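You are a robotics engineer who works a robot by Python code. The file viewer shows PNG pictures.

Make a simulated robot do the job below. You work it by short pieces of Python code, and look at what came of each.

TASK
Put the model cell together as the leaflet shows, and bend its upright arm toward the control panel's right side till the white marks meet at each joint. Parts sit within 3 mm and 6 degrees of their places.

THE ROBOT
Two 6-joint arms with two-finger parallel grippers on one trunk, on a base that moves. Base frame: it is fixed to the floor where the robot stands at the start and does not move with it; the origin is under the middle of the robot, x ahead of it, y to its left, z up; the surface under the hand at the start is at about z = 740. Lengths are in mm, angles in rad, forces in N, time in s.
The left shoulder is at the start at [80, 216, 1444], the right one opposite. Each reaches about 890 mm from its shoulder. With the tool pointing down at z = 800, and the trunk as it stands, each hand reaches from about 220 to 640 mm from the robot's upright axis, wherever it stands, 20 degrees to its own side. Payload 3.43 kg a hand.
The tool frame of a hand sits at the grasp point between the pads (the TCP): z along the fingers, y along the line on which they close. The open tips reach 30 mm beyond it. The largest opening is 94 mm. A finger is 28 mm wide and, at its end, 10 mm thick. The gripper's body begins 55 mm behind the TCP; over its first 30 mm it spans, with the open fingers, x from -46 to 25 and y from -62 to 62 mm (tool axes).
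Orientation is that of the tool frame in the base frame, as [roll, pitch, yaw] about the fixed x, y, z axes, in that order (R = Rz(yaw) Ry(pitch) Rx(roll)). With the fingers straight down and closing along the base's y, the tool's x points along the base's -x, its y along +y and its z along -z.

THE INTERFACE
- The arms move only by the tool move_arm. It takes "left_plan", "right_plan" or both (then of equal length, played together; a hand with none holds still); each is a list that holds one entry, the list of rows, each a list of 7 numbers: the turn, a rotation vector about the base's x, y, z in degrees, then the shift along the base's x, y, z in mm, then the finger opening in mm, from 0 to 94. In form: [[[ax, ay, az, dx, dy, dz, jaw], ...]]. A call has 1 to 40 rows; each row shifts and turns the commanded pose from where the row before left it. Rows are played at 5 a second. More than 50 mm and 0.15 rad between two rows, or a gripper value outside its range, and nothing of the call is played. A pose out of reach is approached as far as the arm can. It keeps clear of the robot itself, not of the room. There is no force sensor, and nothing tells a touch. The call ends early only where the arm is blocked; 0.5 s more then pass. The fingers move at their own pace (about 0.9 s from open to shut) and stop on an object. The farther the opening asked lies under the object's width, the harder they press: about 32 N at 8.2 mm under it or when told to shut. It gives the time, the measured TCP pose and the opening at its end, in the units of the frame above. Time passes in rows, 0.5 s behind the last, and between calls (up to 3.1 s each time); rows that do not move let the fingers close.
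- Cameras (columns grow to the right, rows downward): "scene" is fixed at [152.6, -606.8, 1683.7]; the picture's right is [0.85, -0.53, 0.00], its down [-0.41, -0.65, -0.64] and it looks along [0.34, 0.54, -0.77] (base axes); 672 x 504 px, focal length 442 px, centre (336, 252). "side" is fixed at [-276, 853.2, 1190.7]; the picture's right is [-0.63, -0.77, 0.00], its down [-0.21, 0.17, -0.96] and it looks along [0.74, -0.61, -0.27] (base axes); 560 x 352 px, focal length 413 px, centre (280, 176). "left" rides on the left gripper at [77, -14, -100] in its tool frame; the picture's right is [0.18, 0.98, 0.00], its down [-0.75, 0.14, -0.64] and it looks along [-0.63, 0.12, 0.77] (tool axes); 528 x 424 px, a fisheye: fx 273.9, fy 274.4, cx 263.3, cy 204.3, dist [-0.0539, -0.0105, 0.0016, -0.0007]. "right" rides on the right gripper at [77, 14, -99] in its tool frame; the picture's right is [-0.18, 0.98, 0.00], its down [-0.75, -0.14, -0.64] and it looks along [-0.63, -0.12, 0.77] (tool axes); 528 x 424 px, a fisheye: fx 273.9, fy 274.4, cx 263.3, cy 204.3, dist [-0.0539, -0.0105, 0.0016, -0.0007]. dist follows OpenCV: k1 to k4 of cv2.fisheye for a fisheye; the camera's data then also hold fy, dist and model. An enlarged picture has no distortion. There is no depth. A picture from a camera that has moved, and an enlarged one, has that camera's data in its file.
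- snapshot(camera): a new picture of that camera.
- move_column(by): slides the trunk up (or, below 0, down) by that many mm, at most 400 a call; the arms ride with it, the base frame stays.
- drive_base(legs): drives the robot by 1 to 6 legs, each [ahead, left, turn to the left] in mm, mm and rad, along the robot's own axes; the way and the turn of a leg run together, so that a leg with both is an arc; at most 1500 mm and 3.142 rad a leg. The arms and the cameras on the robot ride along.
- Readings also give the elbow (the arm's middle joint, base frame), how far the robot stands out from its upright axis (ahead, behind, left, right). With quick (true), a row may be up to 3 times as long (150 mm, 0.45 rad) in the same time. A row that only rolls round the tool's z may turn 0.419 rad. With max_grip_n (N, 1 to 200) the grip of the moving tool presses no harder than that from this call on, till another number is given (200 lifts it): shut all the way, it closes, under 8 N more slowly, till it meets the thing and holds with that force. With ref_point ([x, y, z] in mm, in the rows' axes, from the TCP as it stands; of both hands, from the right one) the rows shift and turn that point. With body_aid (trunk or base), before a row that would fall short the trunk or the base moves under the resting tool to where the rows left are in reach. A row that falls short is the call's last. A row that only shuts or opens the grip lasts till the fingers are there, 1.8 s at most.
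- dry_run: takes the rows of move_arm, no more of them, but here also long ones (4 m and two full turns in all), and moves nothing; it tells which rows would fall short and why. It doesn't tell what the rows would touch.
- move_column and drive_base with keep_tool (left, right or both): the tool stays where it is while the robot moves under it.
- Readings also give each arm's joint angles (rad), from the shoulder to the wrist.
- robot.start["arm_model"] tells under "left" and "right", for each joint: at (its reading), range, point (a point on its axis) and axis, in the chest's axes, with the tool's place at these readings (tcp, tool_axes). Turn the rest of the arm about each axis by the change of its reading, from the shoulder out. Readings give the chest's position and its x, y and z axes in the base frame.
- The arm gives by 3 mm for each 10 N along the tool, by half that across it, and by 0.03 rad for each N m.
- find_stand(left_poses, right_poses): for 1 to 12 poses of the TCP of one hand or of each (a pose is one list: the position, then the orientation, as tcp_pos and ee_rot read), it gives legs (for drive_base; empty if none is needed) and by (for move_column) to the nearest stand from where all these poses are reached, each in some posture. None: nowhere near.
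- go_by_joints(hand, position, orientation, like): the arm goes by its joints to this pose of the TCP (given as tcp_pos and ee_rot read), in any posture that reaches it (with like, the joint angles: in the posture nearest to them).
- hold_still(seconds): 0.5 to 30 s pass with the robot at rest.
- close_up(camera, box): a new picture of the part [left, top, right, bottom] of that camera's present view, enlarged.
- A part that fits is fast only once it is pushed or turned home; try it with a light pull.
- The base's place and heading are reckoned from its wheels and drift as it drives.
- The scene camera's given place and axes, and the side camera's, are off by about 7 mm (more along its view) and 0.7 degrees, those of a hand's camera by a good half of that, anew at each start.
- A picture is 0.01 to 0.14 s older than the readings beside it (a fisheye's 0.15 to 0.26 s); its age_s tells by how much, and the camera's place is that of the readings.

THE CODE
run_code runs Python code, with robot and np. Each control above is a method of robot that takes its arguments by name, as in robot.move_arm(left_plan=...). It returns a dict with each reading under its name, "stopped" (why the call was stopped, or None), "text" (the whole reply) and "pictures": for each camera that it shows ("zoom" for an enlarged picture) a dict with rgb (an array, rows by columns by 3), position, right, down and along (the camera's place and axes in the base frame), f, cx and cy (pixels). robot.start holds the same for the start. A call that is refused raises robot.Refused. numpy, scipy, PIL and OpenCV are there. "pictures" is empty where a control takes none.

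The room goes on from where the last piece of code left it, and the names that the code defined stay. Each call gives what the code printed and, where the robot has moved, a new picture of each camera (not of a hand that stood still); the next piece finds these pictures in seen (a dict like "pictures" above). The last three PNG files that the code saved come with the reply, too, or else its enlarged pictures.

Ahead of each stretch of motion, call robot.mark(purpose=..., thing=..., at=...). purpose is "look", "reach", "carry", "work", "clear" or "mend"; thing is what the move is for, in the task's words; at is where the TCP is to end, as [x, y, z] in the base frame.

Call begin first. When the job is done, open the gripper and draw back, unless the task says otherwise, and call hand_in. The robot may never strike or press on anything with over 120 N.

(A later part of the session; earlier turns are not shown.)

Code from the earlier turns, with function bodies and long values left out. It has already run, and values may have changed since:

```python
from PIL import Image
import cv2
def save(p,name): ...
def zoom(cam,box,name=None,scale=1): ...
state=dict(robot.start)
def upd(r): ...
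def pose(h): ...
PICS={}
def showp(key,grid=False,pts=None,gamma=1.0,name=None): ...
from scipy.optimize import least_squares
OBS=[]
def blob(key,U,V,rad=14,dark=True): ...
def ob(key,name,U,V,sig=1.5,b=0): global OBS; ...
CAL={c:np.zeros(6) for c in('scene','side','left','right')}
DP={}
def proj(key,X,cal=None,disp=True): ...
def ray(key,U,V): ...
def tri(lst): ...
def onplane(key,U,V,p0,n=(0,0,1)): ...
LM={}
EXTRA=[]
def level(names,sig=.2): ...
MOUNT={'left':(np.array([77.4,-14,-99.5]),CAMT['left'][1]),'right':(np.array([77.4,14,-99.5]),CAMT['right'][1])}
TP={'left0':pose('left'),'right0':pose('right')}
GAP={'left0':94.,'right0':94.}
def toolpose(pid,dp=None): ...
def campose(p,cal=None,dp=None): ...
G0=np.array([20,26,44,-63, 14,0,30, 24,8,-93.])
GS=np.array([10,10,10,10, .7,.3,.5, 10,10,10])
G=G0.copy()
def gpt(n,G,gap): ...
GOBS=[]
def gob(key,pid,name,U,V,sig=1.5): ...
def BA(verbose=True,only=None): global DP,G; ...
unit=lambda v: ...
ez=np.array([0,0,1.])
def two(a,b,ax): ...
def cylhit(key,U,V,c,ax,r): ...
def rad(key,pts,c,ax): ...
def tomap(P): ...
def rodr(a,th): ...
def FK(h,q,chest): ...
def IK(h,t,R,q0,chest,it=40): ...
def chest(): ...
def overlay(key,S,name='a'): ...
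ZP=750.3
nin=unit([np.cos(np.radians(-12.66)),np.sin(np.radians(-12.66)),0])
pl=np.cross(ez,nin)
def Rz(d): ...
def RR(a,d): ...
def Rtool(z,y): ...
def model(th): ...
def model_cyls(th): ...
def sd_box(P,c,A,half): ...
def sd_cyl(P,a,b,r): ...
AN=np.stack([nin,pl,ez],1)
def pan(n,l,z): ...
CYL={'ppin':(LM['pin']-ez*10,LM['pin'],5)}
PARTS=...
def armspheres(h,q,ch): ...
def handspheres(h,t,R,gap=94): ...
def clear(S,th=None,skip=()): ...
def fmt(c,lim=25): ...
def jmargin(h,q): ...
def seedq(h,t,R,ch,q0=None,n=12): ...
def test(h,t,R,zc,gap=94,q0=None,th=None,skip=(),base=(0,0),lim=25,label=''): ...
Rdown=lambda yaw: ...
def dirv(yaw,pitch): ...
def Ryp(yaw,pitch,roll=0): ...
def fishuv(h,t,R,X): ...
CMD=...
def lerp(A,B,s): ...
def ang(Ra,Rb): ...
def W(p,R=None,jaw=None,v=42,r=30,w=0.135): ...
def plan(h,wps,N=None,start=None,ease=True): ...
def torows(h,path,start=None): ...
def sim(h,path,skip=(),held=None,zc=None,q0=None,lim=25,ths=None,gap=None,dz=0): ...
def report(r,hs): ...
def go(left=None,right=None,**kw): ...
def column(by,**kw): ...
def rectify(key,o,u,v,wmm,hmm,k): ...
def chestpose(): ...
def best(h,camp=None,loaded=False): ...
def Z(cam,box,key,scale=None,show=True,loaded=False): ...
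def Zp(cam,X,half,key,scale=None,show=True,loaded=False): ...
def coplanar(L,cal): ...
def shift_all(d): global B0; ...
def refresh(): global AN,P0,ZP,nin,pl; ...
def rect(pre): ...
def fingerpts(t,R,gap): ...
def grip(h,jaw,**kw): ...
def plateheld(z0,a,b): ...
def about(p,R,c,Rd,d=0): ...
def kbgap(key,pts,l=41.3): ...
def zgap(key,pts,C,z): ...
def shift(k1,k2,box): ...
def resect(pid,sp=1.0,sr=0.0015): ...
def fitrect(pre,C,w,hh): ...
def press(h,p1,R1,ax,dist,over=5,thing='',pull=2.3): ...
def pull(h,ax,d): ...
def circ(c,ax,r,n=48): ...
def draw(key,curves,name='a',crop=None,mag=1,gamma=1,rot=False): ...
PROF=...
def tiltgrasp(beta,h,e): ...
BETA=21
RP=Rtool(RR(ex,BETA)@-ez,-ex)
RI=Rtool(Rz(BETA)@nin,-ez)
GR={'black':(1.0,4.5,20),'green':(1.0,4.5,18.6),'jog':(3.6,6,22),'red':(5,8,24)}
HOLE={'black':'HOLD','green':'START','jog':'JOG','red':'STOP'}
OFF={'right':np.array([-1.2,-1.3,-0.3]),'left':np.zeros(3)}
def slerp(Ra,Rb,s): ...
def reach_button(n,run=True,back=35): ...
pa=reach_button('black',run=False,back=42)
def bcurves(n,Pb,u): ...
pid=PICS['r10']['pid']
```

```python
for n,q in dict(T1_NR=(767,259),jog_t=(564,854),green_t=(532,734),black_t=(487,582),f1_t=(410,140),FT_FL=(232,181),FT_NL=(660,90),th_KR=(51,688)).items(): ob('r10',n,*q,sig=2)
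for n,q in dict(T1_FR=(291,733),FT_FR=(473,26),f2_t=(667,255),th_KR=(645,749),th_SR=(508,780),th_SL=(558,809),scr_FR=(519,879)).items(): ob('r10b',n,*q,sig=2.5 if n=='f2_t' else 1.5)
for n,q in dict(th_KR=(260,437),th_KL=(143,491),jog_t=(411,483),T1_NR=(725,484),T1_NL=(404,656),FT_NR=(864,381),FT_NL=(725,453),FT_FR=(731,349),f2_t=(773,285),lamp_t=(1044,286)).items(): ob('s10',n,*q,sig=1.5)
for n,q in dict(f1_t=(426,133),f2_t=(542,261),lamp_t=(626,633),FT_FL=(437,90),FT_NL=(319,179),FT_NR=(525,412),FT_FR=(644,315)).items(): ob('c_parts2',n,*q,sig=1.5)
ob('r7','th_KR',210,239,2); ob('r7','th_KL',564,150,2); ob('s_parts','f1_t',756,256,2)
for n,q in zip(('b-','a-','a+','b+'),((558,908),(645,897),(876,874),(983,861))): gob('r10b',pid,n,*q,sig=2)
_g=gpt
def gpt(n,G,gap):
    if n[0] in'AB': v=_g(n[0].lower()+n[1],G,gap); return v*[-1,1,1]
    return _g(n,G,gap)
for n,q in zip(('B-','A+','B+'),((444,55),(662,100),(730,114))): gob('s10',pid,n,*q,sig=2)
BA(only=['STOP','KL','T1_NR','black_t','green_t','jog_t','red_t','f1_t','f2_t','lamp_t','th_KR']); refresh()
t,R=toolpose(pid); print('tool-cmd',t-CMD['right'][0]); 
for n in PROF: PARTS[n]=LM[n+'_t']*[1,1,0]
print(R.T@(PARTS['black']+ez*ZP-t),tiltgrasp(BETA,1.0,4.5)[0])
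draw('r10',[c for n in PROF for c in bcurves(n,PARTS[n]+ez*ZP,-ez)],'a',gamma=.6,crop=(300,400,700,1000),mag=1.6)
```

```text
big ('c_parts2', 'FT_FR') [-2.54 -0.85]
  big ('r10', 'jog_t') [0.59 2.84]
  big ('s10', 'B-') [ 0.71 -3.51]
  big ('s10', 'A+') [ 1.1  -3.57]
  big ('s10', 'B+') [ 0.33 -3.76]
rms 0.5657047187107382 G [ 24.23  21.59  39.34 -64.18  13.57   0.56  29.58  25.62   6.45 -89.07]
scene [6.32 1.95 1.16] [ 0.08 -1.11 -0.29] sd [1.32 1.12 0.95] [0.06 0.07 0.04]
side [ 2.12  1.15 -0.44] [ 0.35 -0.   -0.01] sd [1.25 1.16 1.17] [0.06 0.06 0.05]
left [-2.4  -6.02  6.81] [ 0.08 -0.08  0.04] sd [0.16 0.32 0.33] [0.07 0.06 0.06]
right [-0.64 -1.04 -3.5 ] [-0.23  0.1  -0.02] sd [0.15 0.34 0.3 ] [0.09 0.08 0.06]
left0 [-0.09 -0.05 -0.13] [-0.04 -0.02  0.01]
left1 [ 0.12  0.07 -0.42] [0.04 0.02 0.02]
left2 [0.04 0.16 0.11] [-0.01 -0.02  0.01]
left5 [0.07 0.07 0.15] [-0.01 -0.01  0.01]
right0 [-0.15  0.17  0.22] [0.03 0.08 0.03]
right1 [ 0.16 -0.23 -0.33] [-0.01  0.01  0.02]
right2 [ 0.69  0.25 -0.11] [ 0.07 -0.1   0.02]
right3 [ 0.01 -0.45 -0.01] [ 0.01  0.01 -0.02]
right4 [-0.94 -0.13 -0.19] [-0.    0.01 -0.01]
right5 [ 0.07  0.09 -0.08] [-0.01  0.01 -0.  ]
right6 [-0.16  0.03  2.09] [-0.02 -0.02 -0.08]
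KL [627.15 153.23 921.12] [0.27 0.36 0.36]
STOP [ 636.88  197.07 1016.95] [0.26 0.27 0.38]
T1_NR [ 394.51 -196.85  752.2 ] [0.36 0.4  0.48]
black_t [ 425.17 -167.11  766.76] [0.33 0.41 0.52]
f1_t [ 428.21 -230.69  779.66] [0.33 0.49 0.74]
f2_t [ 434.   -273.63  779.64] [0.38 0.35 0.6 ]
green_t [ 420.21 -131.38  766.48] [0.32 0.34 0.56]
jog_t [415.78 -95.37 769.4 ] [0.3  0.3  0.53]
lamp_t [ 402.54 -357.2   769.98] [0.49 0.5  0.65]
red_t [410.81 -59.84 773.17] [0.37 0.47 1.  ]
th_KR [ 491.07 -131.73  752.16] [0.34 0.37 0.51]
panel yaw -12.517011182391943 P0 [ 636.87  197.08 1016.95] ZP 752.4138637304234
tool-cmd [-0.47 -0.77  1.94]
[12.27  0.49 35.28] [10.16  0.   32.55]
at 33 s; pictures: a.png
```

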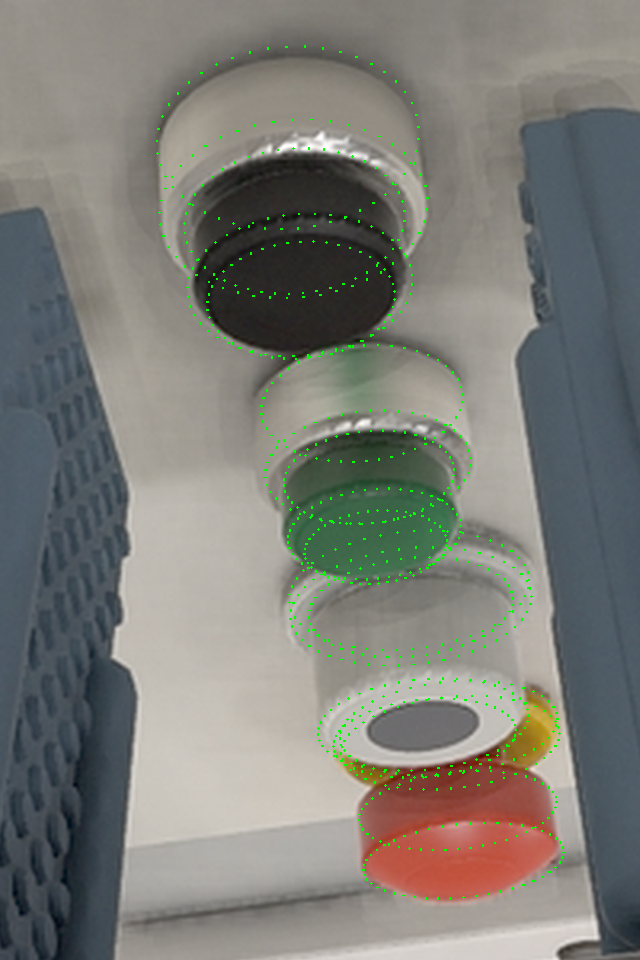

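```python
p=Z('right',[170,70,370,250],'r10c',show=False); print(p['age_s'],PICS['r10']['age_s'],p['position'],PICS['r10']['position'],p['pid'])
print(shift('r10','r10c',(400,430,600,900)),shift('r10','r10c',(600,450,800,700)))
for k in('r10','r10b','s10'):
    for o in OBS:
        if o[0]==k and o[1] in LM: print(k,o[1],(proj(k,LM[o[1]])[0]-np.array(o[2:4])*2).round(1))
```

```text
0.172 0.172 [ 424.4 -276.9  852.5] [ 424.4 -276.9  852.5] right6
[0.01 0.  ] [-0.   -0.01]
r10 T1_NR [1.  0.6]
r10 jog_t [1.2 5.7]
r10 green_t [2.3 1.4]
r10 black_t [0.9 0.8]
r10 f1_t [-0.3  0.4]
r10 FT_FL [-0.1  0.1]
r10 FT_NL [0.6 0. ]
r10 th_KR [-2.5  1.6]
r10b T1_FR [-2.7  0. ]
r10b FT_FR [ 0.  -0.8]
r10b f2_t [-0.6 -0.8]
r10b th_KR [-0.5 -0. ]
r10b scr_FR [ 0.2 -0.5]
s10 th_KR [0.5 1.9]
s10 th_KL [-0.3 -0. ]
s10 jog_t [1.1 1.9]
s10 T1_NR [-1.1 -0.8]
s10 T1_NL [-0.3 -0.1]
s10 FT_NR [0.2 0.1]
s10 FT_NL [0.4 0.7]
s10 FT_FR [-3.   0.5]
s10 f2_t [-0.   0.3]
s10 lamp_t [1.2 0.6]
at 33 s; pictures: 094_zoom.png
```

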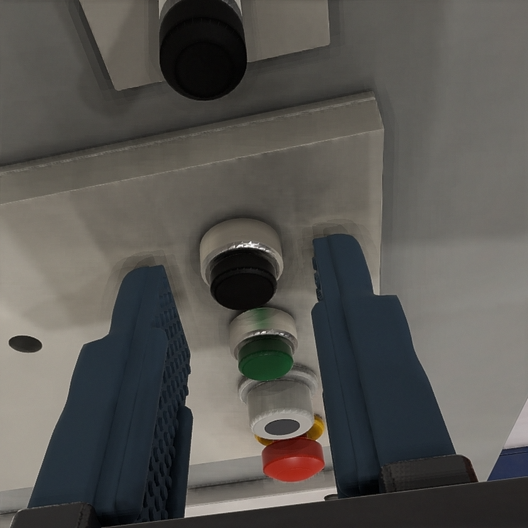

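```python
r=robot.hold_still(seconds=0.5); report(r,['right'])
p=Z('right',[170,70,370,250],'r11',show=False); print(p['age_s'],p['position'],p['pid'])
print(shift('r10','r11',(400,430,600,900)),shift('r10','r11',(600,450,800,700)))
Zp('side',PARTS['black']+ez*785,47,'s11',show=False); print(PICS['s10']['cx'],PICS['s11']['cx'],PICS['s10']['cy'],PICS['s11']['cy']); print(shift('s10','s11',(420,20,850,400)))
Image.new('RGB',(8,8)).save('a.png')
```

```text
right t= 33.2 tcp [ 426.4 -168.   787.8] err [ 0.2  -0.59 -0.01] tool-frame [ 0.58 -0.13 -0.21] rot err [-0.13 -0.16 -0.19] gap 34.3 fk err [-0.82 -1.46  0.39] chest [0.8, -0.6, 1320.5]
0.182 [ 424.1 -277.   852.7] right7
[ 5.47 26.47] [0.62 0.57]
-393.2 -393.2 30.0 30.0
[ 0.66 -0.02]
at 33 s; pictures: scene, side, a.png
```

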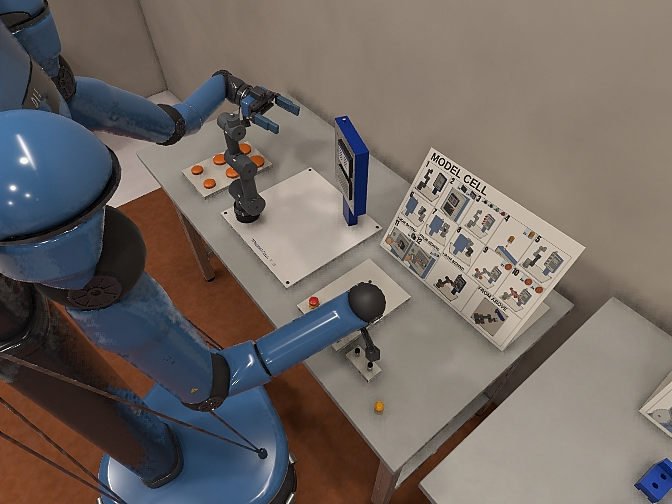

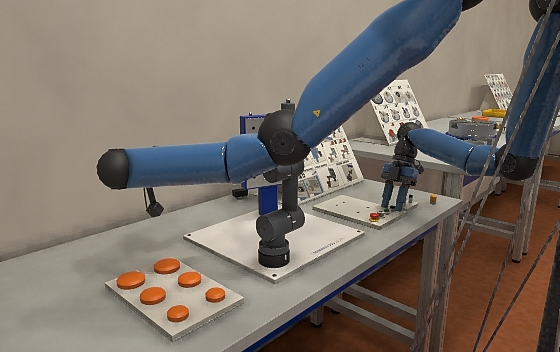

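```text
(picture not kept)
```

```python
OBS[:]=[o for o in OBS if o[1][:3] not in('Kh_','Sh_')]
for k in('r1','l1','r2','r3','r7','r8','r10','r10b'):
    old=PICS[k]['pid']; new=old.rstrip('s')+'s'; TP[new]=TP[old]; GAP[new]=GAP[old]; DP[new]=DP.get(old,np.zeros(6)).copy(); PICS[k]['pid']=new
    GOBS[:]=[(o[0],new)+o[2:] if o[0]==k else o for o in GOBS]
import inspect
class _DPS:
    def __getitem__(s,p): return np.array([2.5,2.5,2.5,.006,.006,.006]) if p.endswith('s') else np.array([.4,.4,.4,.0013,.0013,.0013])
PSIG=_DPS()
def BA(verbose=True,only=None):
    global DP,G
    vid=lambda k: PICS[k]['pid'] if PICS[k]['cam'] in MOUNT else PICS[k]['cam']
    views={}
    for o in OBS: views.setdefault(o[1],set()).add(vid(o[0]))
    names=sorted(n for n in views if len(views[n])>1)
    obs=[o for o in OBS if o[1] in names]
    for n in names:
        if n not in LM: LM[n]=tri([(o[0],o[2]*PICS[o[0]]['scale'],o[3]*PICS[o[0]]['scale']) for o in obs if o[1]==n])[0]
    cams=list(CAL); pids=sorted({PICS[o[0]]['pid'] for o in obs+GOBS if PICS[o[0]]['cam'] in MOUNT}|{o[1] for o in GOBS})
    x0=np.concatenate([CAL[c] for c in cams]+[DP.get(p,np.zeros(6)) for p in pids]+[G]+[LM[n] for n in names])
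    keys=sorted({o[0] for o in obs}); ni={n:i for i,n in enumerate(names)}
    grp={k:(np.array([ni[o[1]] for o in obs if o[0]==k]),np.array([[o[2],o[3]] for o in obs if o[0]==k]),np.array([o[4] for o in obs if o[0]==k])) for k in keys}
    ggrp={}
    for o in GOBS: ggrp.setdefault((o[0],o[1]),[]).append(o)
    def unpack(x):
        cal={c:x[6*i:6*i+6] for i,c in enumerate(cams)}; o=6*len(cams)
        dp={p:x[o+6*i:o+6*i+6] for i,p in enumerate(pids)}; o+=6*len(pids)
        return cal,dp,x[o:o+len(G0)],x[o+len(G0):].reshape(-1,3)
    def rp(k,X,uv,sg,cal,dp):
        p=PICS[k]; pos,A=campose(p,cal,dp); q=(X-pos)@A
        return ((np.stack([p['f']*q[:,0]/q[:,2]+p['cx'],p['f']*q[:,1]/q[:,2]+p['cy']],1)-uv)/sg[:,None]).ravel()
    labels=[(k,names[j]) for k in keys for j in grp[k][0]]+[(o[0],o[2]) for l in ggrp.values() for o in l]
    def f(x):
        cal,dp,g,L=unpack(x); res=[]
        for k in keys:
            idx,uv,sg=grp[k]; res.append(rp(k,L[idx],uv,sg,cal,dp))
        for (k,pid),l in ggrp.items():
            t,R=toolpose(pid,dp); X=np.array([t+R@gpt(o[2],g,GAP[pid]) for o in l])
            res.append(rp(k,X,np.array([o[3:5] for o in l]),np.array([o[5] for o in l]),cal,dp))
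        for c in cams:
            res.append(cal[c]/(np.array([2.5,2.5,4,.005,.005,.005]) if c in MOUNT else np.array([5,5,9,.009,.009,.009])))
        for p in pids: res.append(dp[p]/PSIG[p])
        res.append((g-G0)/GS)
        Ld={n:L[i] for n,i in ni.items()}
        for e in EXTRA: res.append(np.atleast_1d(e(Ld,cal)))
        return np.concatenate(res)
    sc=np.concatenate([[1,1,1,.003,.003,.003]]*(len(cams)+len(pids))+[np.ones(len(G0))]+[[1,1,1]]*len(names))
    s=least_squares(f,x0,x_scale=sc,loss='soft_l1',f_scale=2,max_nfev=8)
    cal,dp,g,L=unpack(s.x)
    for c in cams: CAL[c]=cal[c].copy()
    DP.update({p:dp[p].copy() for p in pids}); G=g.copy()
    for n in names: LM[n]=L[ni[n]].copy()
    cov=np.linalg.pinv(s.jac.T@s.jac); sd=np.sqrt(np.diag(cov)); cs,_,_,Ls=unpack(sd)
    r=s.fun
    for i,l in enumerate(labels):
        if np.hypot(r[2*i],r[2*i+1])>2.5: print('  big',l,r[2*i:2*i+2])
    print('rms',np.sqrt(np.mean(r[:2*len(labels)]**2)),'G',G)
    for c in cams: print(c,CAL[c][:3],np.degrees(CAL[c][3:]),'sd',cs[c][:3],np.degrees(cs[c][3:]))
    for p in pids[-30:] if verbose else []: print(p,DP[p][:3],np.degrees(DP[p][3:]))
    for n in names:
        if only and n in only: print(n,LM[n],Ls[ni[n]])
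def transfer(k1,k2,names=None,half=18):
    # carry observations of k1 to k2 (same box) by local image matching
    for o in [o for o in OBS if o[0]==k1 and (names is None or o[1] in names)]:
        s=PICS[k1]['scale']; a=PICS[k1]['rgb'].astype(np.float32).mean(2); b=PICS[k2]['rgb'].astype(np.float32).mean(2); u,v=int(o[2]),int(o[3]); h=half; m=25
        if min(u,v)<h or u+h>=a.shape[1] or v+h>=a.shape[0]: continue
        x0_,y0_=max(u-h-m,0),max(v-h-m,0); c=cv2.matchTemplate(b[y0_:v+h+m,x0_:u+h+m],a[v-h:v+h,u-h:u+h],cv2.TM_CCOEFF_NORMED); j,i=np.unravel_index(c.argmax(),c.shape)
        if c.max()<.85 or not(0<i<c.shape[1]-1 and 0<j<c.shape[0]-1): continue
        sub=lambda l,c_,r: .5*(l-r)/(l-2*c_+r); du=x0_+i+sub(*c[j,i-1:i+2])-(u-h); dv=y0_+j+sub(*c[j-1:j+2,i])-(v-h)
        ob(k2,o[1],(o[2]+du)*s,(o[3]+dv)*s,o[4]*s)
transfer('r10','r11'); print([o[1] for o in OBS if o[0]=='r11'])
BA(only=['STOP','KL','T1_NR','black_t','green_t','jog_t','red_t','f1_t','f2_t','lamp_t','pin']); refresh()
t,R=toolpose(PICS['r11']['pid']); print('tool-cmd',t-CMD['right'][0])
for n in PROF: PARTS[n]=LM[n+'_t']*[1,1,0]
print(R.T@(PARTS['black']+ez*ZP-t),tiltgrasp(BETA,1.0,4.5)[0])
draw('r11',[c for n in PROF for c in bcurves(n,PARTS[n]+ez*ZP,-ez)],'a',gamma=.6,crop=(300,400,700,1000),mag=1.6)
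```

```text
['T1_NR', 'jog_t', 'green_t', 'black_t', 'FT_FL', 'FT_NL', 'th_KR']
rms 0.3465931621571894 G [ 24.27  21.56  39.28 -64.14  13.56   0.57  29.71  25.63   6.43 -88.96]
scene [5.72 1.66 1.6 ] [ 0.07 -1.1  -0.23] sd [1.35 1.17 1.09] [0.06 0.07 0.05]
side [0.76 1.29 0.62] [0.36 0.08 0.02] sd [1.29 1.2  1.21] [0.06 0.06 0.05]
left [-2.3  -6.08  6.88] [ 0.05 -0.14  0.05] sd [0.17 0.38 0.42] [0.08 0.07 0.07]
right [-0.67 -0.96 -3.43] [-0.09  0.09  0.  ] sd [0.17 0.4  0.44] [0.09 0.1  0.08]
left0 [ 0.06 -0.21 -0.15] [-0.02  0.01 -0.02]
left1s [ 0.27  0.02 -0.81] [-0.02  0.07  0.  ]
left2 [0.07 0.15 0.02] [ 0.   -0.01  0.01]
left5 [0.09 0.03 0.05] [-0.01  0.    0.02]
right0 [-0.17  0.26  0.09] [0.01 0.01 0.01]
right1s [ 0.4   0.11 -0.6 ] [-0.05 -0.06  0.01]
right2 [-0.1  -0.03 -0.1 ] [ 0.   -0.01  0.  ]
right2s [ 1.17  0.8  -0.11] [ 0.1  -0.08  0.09]
right3s [-0.4  -0.81  0.18] [ 0.03 -0.   -0.04]
right4s [-1.14  0.02 -0.26] [ 0.03 -0.01 -0.01]
right5s [ 0.41 -0.09  0.32] [-0.08  0.03 -0.03]
right6 [-0.05 -0.06  0.1 ] [ 0. -0.  0.]
right6s [-0.45 -0.36  4.2 ] [ 0.09  0.24 -0.17]
right7 [ 0.07 -0.1  -0.04] [ 0.   -0.01 -0.  ]
KL [627.04 152.97 921.15] [0.33 0.41 0.5 ]
STOP [ 636.81  196.78 1016.97] [0.32 0.33 0.54]
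T1_NR [ 393.63 -196.09  752.64] [0.33 0.41 0.51]
black_t [ 424.89 -166.34  767.52] [0.31 0.47 0.55]
f1_t [ 427.8  -230.24  780.08] [0.33 0.51 0.77]
f2_t [ 433.65 -273.84  779.74] [0.39 0.41 0.62]
green_t [ 420.17 -130.72  767.46] [0.31 0.42 0.53]
jog_t [415.65 -95.02 769.99] [0.3  0.38 0.51]
lamp_t [ 401.98 -356.87  770.12] [0.48 0.53 0.67]
pin [ 653.7   193.74 1056.24] [0.61 0.57 0.64]
red_t [410.8  -59.62 773.21] [0.39 0.56 1.03]
panel yaw -12.568116529595182 P0 [ 636.8   196.78 1016.97] ZP 752.6946028867462
tool-cmd [-0.51 -1.01 -0.16]
[10.43  0.58 33.43] [10.16  0.   32.55]
at 33 s; pictures: a.png
```

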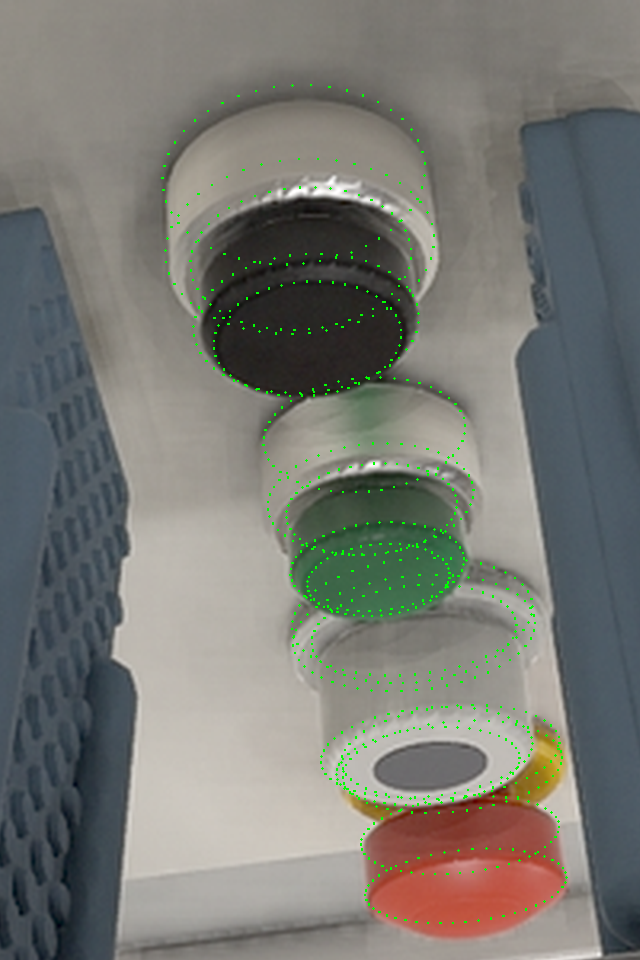

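```python
def settle(pa,n=2): return pa+[pa[-1]]*n
def cylheld(pb,u,r,hgt,peg=9): return np.array([[*(pb-u*z),r] for z in(r*.6,hgt-r*.6)]+[[*(pb+u*(peg-4)),4.5]])
def carry_button(n,corr,stand=19):
    global PB,UB
    h,e,dia=GR[n]; PB,UB=tiltgrasp(BETA,h,e); p,R,j=CMD['right']; p0=p+corr
    CYL.pop(n,None)
    pi=LM[HOLE[n]]-nin*stand-RI@PB-OFF['right']; a=p0+ez*35; b=pi-nin*22-pl*10; mid=(a+b)/2+[-10,-10,15]
    pa=plan('right',[W(a,jaw=0,v=16,r=15),W(mid,slerp(R,RI,.55),r=70),W(b,RI,r=20),W(pi,v=20)],start=(p0,R,0))
    sim('right',pa[2:],held=cylheld(PB,UB,dia/2,18),gap=dia,lim=25)
    robot.mark(purpose='reach',thing=n+' button',at=p0.tolist())
    go(right=([(p0,R,j)] if np.linalg.norm(corr)>0 else [])+[(p0,R,0)])
    assert dia-5<state['right_finger_gap']<dia+3
    robot.mark(purpose='carry',thing=n+' button',at=(pi+nin*stand).tolist())
    go(right=settle(pa))
    Z('right',[180,30,380,230],'ri'); Zp('left',LM[HOLE[n]]-nin*15,32,'li'); Zp('scene',LM[HOLE[n]]-nin*15,56,'ci')
OFF['right']=np.array([-0.5,-1.0,-0.2])
carry_button('black',R@np.array([0.25,0.55,0.85]))
```

```text
right: rows 15 ikerr 0.1 jmargin 0.16 maxdq 0.33 qend [-0.91  0.52  0.7  -1.92 -0.83  0.49] | panel:9(held) green:19(held) sh:23(wrist)
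right t= 34.1 tcp [ 424.4 -169.8  787.4] err [-1.24 -2.39  0.48] tool-frame [ 1.9   1.54 -1.24] rot err [-0.14 -0.05 -0.14] gap 18.2 fk err [-1.48 -1.72  0.87] chest [0.8, -0.6, 1320.5]
right t= 38.0 tcp [586.6 207.2 879.7] err [1.53 0.04 1.28] tool-frame [ 0.18 -1.28  1.52] rot err [ 0.13  0.26 -0.11] gap 18.2 fk err [ 0.15 -1.06  1.06] chest [0.7, -0.6, 1320.5]
at 38 s; pictures: scene, right, side, ri.png, li.png, ci.png
```

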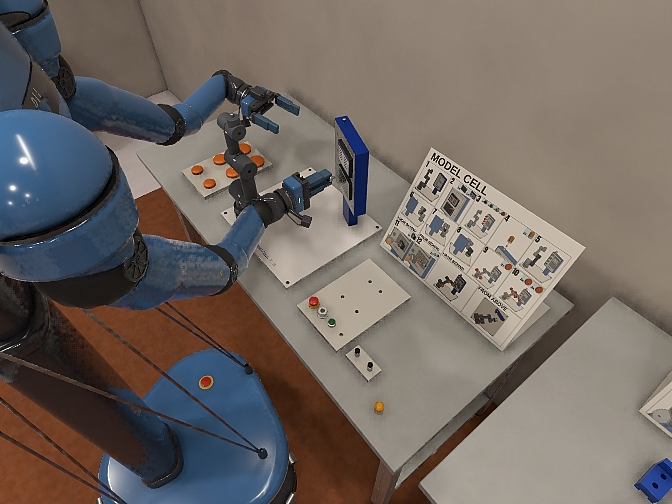

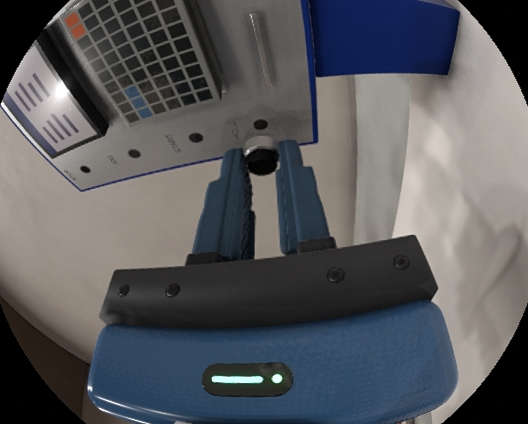

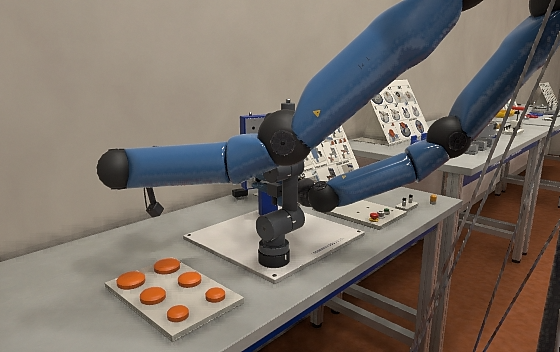

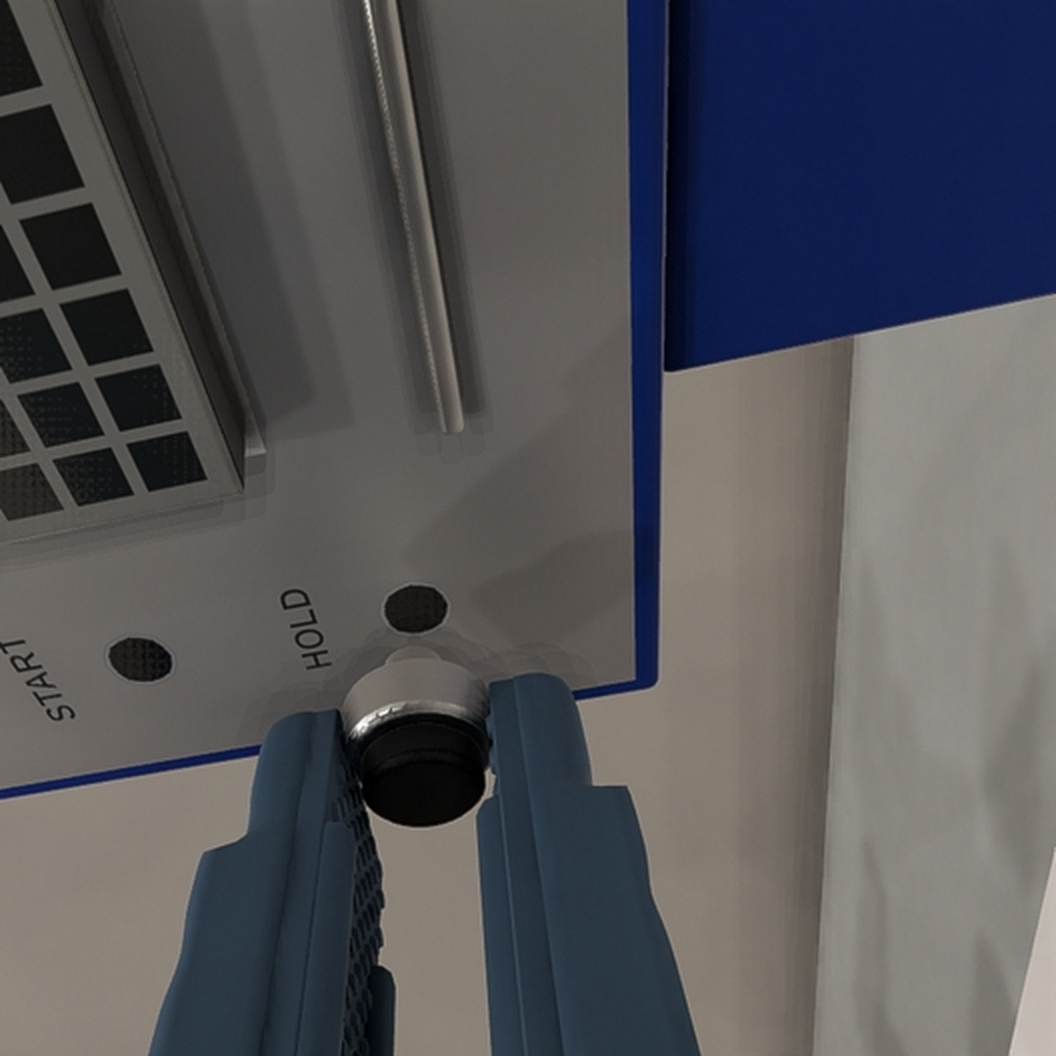

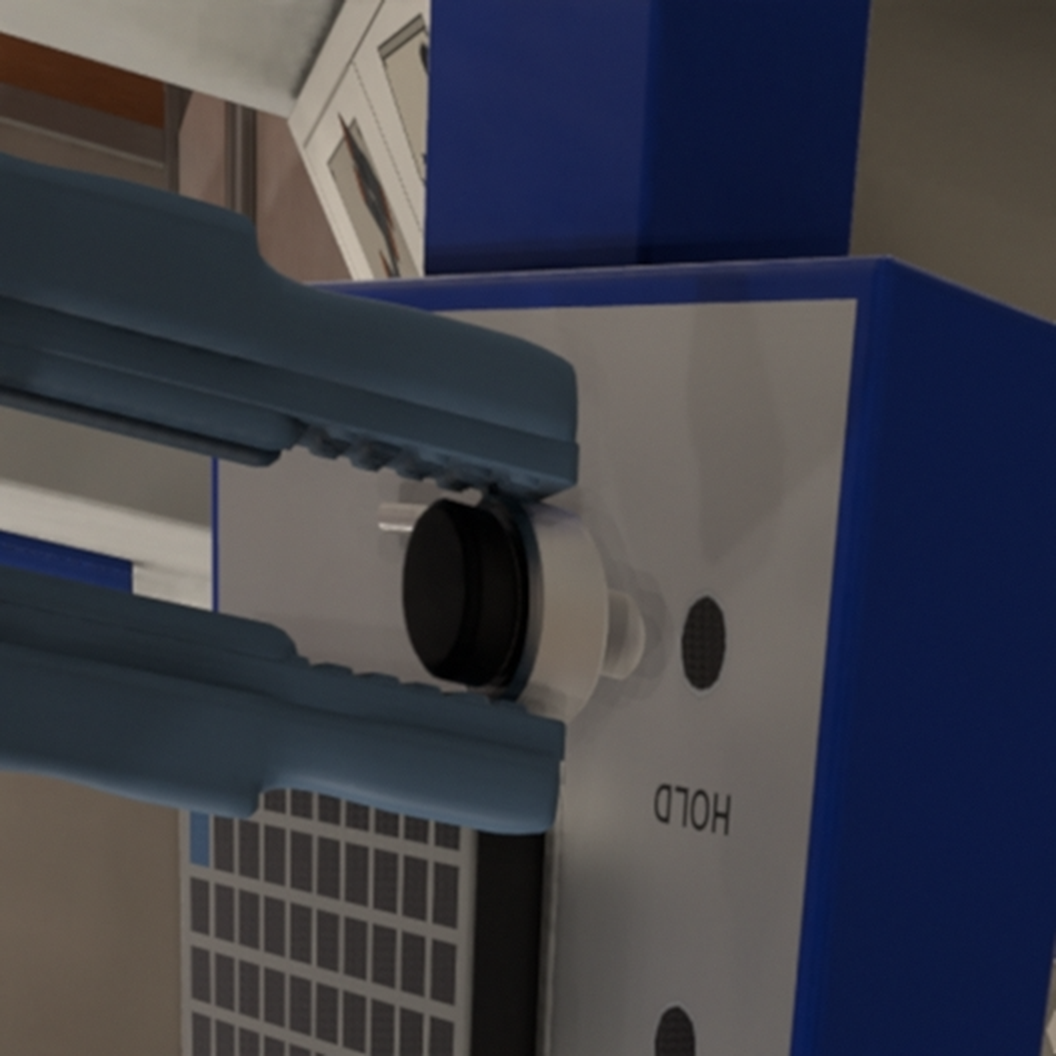

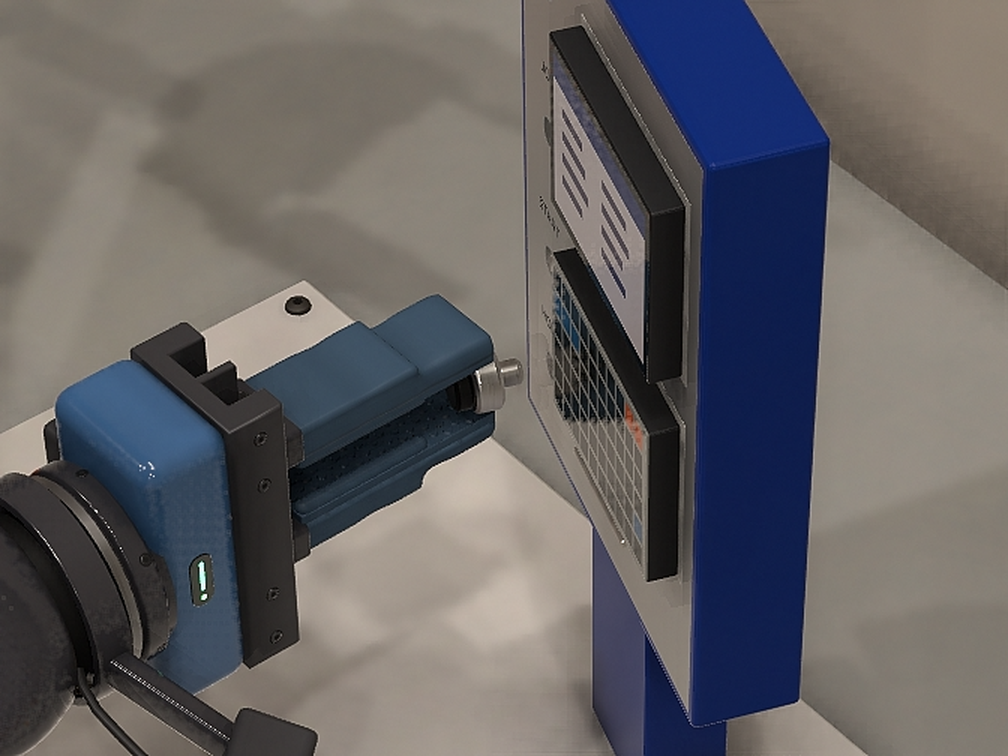

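```python
def keep(src,dst):
    PICS[dst]=PICS[src]; return dst
def holes(key,names,rad):
    for n in names:
        (u,v),=proj(key,LM[n])
        if 30<u<1026 and 30<v<1026:
            U,V=blob(key,u,v,rad); print(key,n,'pred',round(u),round(v),'found',round(U,1),round(V,1))
            if (U,V)!=(u,v): ob(key,n,U,V,1.5)
    return resect(PICS[key]['pid'],sp=.8)
keep('ri','r12');keep('li','l12');keep('ci','c12')
ob('r12','FP_BL',636,681,2); ob('l12','FP_BL',857,298,2)
holes('r12',['HOLD','START'],42); holes('l12',['HOLD'],55)
H=LM['HOLD']
T,e=tri([('r12',423,793),('l12',433,590)]); print('top',(T-H)@AN,e)
Pt,e=tri([('c12',521,371),('l12',629,636)]); print('peg tip',(Pt-H)@AN,e)
t,R=toolpose(PICS['r12']['pid']); print('expected base',(t+R@PB-H)@AN,'axis',(R@UB)@AN)
u=unit(Pt-T); Pb=T+u*14.9
cv=bcurves('black',Pb,u)+[circ(Pb+u*z,u,4.1) for z in(0,8.5)]
ims=[draw('r12',cv,None,crop=(300,560,540,860),mag=2,gamma=.6),draw('l12',cv,None,crop=(380,460,760,760),mag=2,gamma=.6),draw('c12',cv,None,crop=(430,330,580,440),mag=4,gamma=.7)]
def montage(ims,name='a'):
    M=Image.new('RGB',(sum(i.width for i in ims),max(i.height for i in ims))); x=0
    for i in ims: M.paste(i,(x,0)); x+=i.width
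    M.save(name+'.png')
montage(ims)
```

```text
r12 HOLD pred 415 608 found 415.8 609.3
r12 START pred 140 658 found 140.7 659.8
resect right8 [ 0.26 -0.13  0.14] [-0.   -0.01 -0.01] rms 0.32
l12 HOLD pred 709 642 found 703.7 643.5
resect left6 [ 0.52  0.06 -0.14] [ 0.02 -0.02  0.02] rms 0.41
top [-32.1   -0.05   1.44] [0.15 0.15]
peg tip [-9.59  0.18  1.04] [0.22 0.22]
expected base [-17.8    0.41   0.99] axis [ 1. -0. -0.]
at 38 s; pictures: a.png
```

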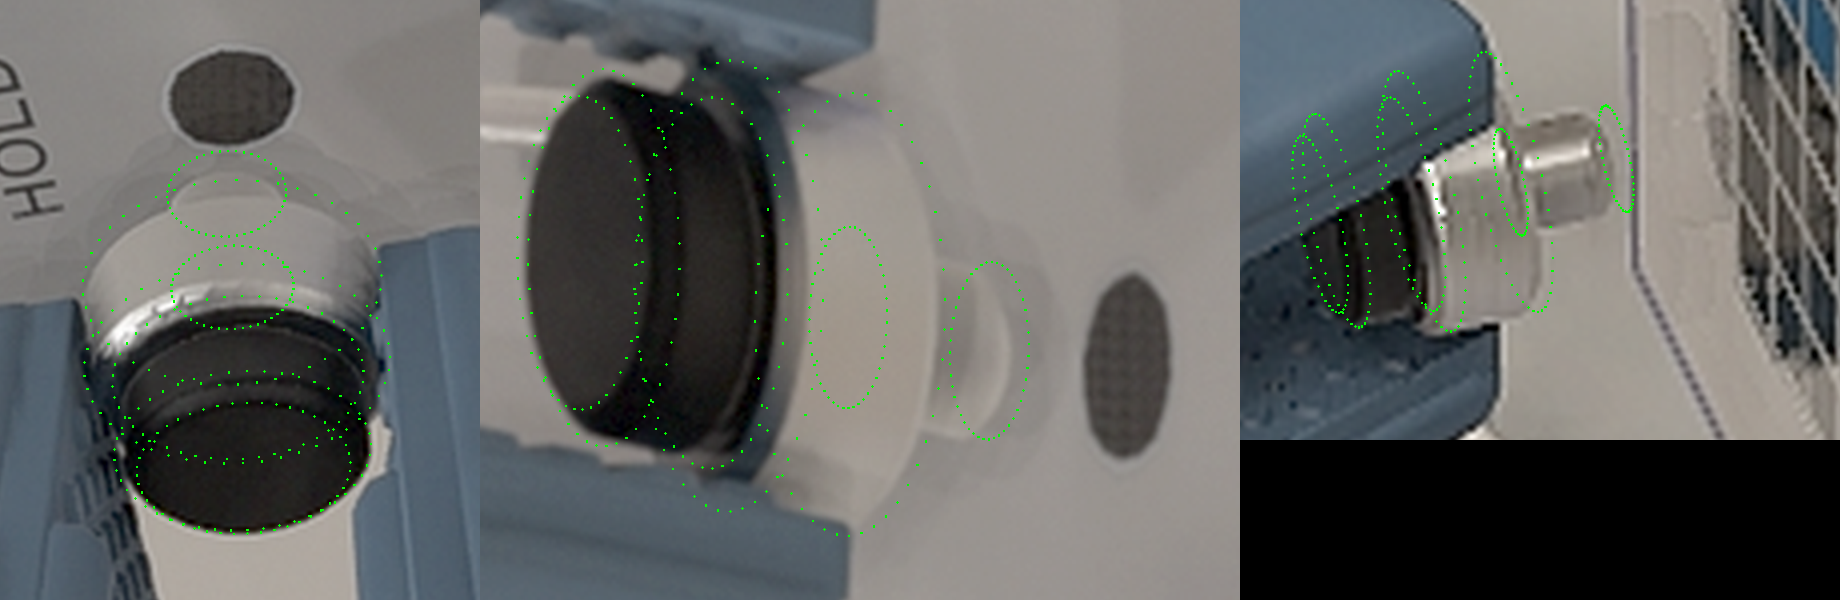

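```python
def press(h,p1,R1,ax,dist,over=4.5,thing='',lead=10):
    pa=plan(h,[W(p1+ax*max(dist-lead,2),R1,v=7,r=1.5),W(p1+ax*(dist+over),v=4)])
    robot.mark(purpose='work',thing=thing,at=(p1+ax*dist).tolist()); t0=pose(h)[0]
    go(**{h:pa}); t1=pose(h)[0]; d=(t1-CMD[h][0])@ax; print('give along axis',round(d,1),'travel',round((t1-t0)@ax,1),'of',round(dist,1))
    return (t1-t0)@ax-dist
p,R,_=CMD['right']; p1=p-pl*0.1-ez*1.15
d=press('right',p1,R,nin,17.9,thing='black button')
Zp('scene',H-nin*15,56,'c13',show=False)
if d>-2.5: pull('right',nin,6.3)
Zp('scene',H-nin*15,56,'c14',show=False); Zp('left',H-nin*15,32,'l14',show=False)
cv=bcurves('black',H,nin)
montage([draw('c13',[],None,crop=(430,310,610,440),mag=3),draw('c14',cv,None,crop=(430,310,610,440),mag=3),draw('l14',cv,None,crop=(450,460,850,860),mag=1.3,gamma=.7)])
```

```text
right t= 39.4 tcp [603.9 202.3 878.6] err [-3.01  0.11  1.33] tool-frame [-0.55 -1.33 -2.96] rot err [-0.02  0.12  0.06] gap 18.2 fk err [-2.33 -1.21  0.61] chest [-1.5, 1.7, 1321.0]
give along axis -3.0 travel 18.0 of 17.9
right t= 40.0 tcp [603.9 202.4 878.5] err [ 3.14 -1.16  1.23] tool-frame [ 1.61 -1.23  2.94] rot err [ 0.11  0.03 -0.06] gap 18.2 fk err [ 0.69 -0.82  2.75] chest [0.1, -0.4, 1321.8]
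moved in pull -0.02
at 40 s; pictures: scene, right, side, a.png
```

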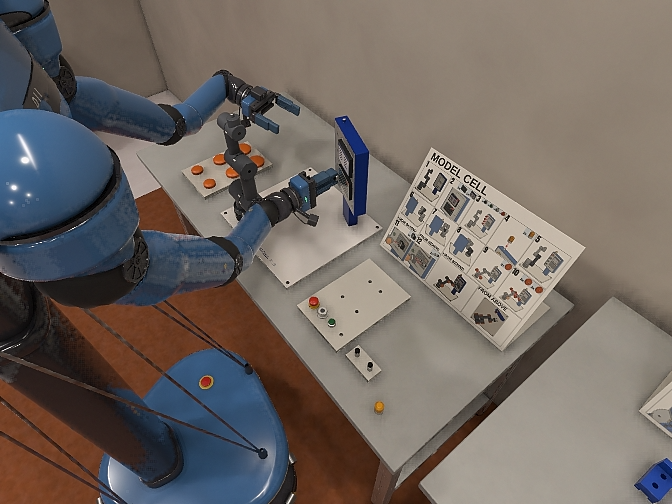

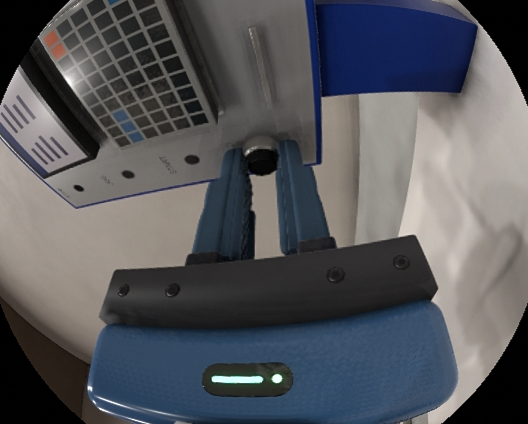

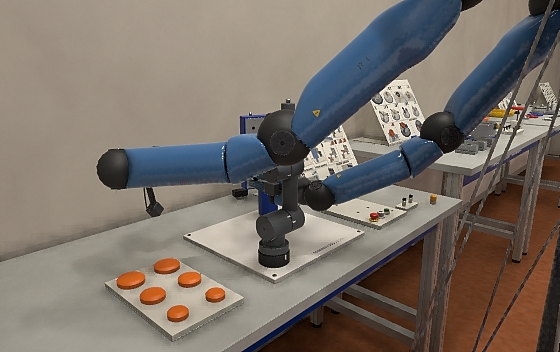

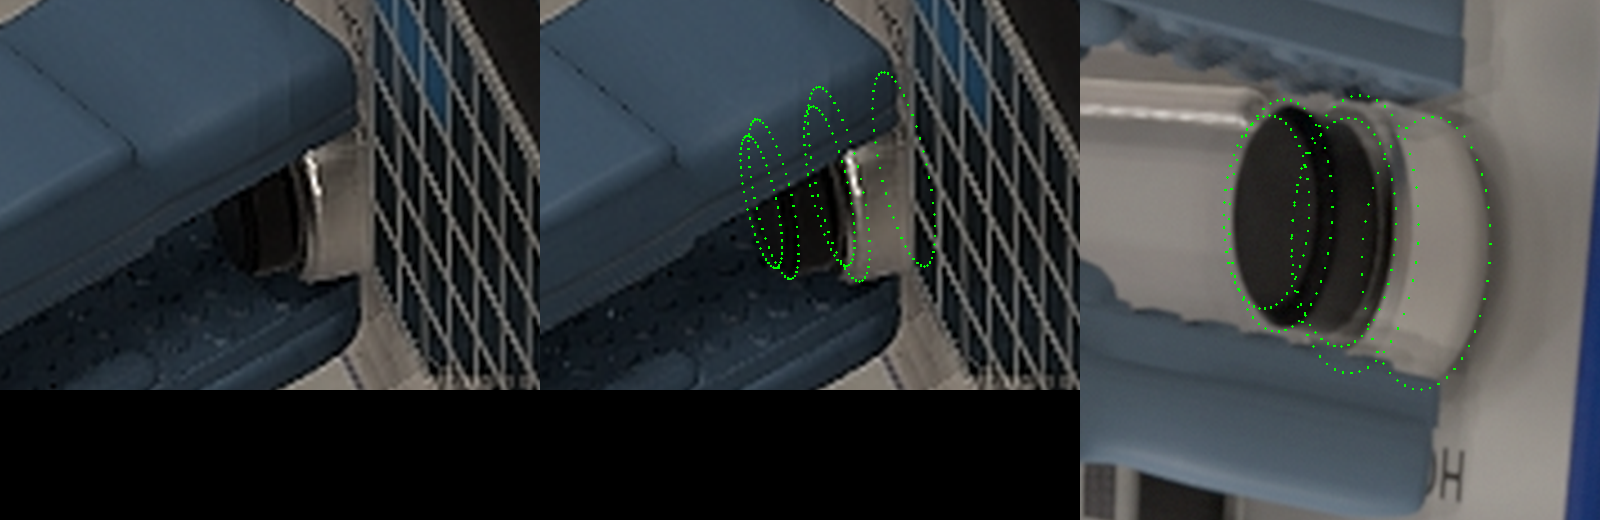

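```python
def mounted(n,hgt,r): CYL['m'+n]=(LM[HOLE[n]]-nin*hgt,LM[HOLE[n]],r)
def fetch_button(n,prev,stand=19):
    global PB,UB
    robot.mark(purpose='clear',thing=prev+' button',at=(CMD['right'][0]-nin*30).tolist())
    grip('right',GR[prev][2]+9)
    h,e,dia=GR[n]; pb,u=tiltgrasp(BETA,h+.3,e); pg=PARTS[n]+ez*ZP-RP@pb-OFF['right']; p,R,_=CMD['right']; jaw=dia+13
    a=p-nin*38-pl*6; b=pg+ez*45; mid=(a+b)/2+[-10,-10,15]
    pa=plan('right',[W(a,v=25,r=18),W(mid,slerp(R,RP,.45),jaw=jaw,r=70),W(b,RP,r=25),W(pg,v=16)])
    sim('right',pa[1:],lim=22)
    robot.mark(purpose='reach',thing=n+' button',at=pg.tolist()); go(right=settle(pa,1))
    q=Z('right',[170,70,370,250],'rp',show=False); t,R=best('right',q['position'],loaded=True)
    corr=PARTS[n]+ez*ZP-(t+R@tiltgrasp(BETA,h,e)[0]); print('corr',corr,'off',t-CMD['right'][0])
    carry_button(n,corr if np.linalg.norm(corr)>.8 else np.zeros(3),stand)
mounted('black',15,10); OFF['right']=np.array([-0.3,-1.0,0.3])
fetch_button('green','black')
```

```text
right t= 41.0 tcp [599.1 202.9 876.7] err [-1.66 -0.66 -0.57] tool-frame [ 0.41  0.57 -1.74] rot err [0.09 0.14 0.06] gap 29.3 fk err [-0.46 -0.8   0.2 ] chest [0.9, 0.7, 1320.3]
right: rows 17 ikerr 0.1 jmargin 0.15 maxdq 0.33 qend [-0.03 -0.01  1.77  0.37 -1.77 -1.6 ] | tray:2(finger) green:5(finger) jog:9(finger) table:13(finger)
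right t= 45.1 tcp [ 419.8 -133.9  787.3] err [-0.95 -2.02  0.58] tool-frame [ 1.55  1.2  -1.22] rot err [-0.02 -0.09 -0.11] gap 31.1 fk err [-0.54 -2.27  0.51] chest [0.9, 0.6, 1320.3]
corr [ 0.93  0.62 -0.26] off [-1.26 -1.56  0.26]
right: rows 15 ikerr 0.1 jmargin 0.19 maxdq 0.30 qend [-0.91  0.44  0.96 -1.74 -0.78  0.24] | panel:9(held) mblack:15(finger) jog:16(held)
right t= 46.0 tcp [ 421.4 -131.9  787.2] err [-0.28 -0.64  0.74] tool-frame [ 0.3   0.36 -0.91] rot err [-0.03  0.03 -0.18] gap 18.7 fk err [-0.48 -1.47  0.55] chest [0.8, 0.6, 1320.3]
right t= 49.9 tcp [585.4 205.1 918.3] err [ 0.5  -2.08 -0.58] tool-frame [2.13 0.58 0.18] rot err [-0.04  0.24 -0.06] gap 18.4 fk err [-0.1  -1.47  0.78] chest [0.9, 0.7, 1320.3]
at 50 s; pictures: scene, right, side, ri.png, li.png, ci.png
```

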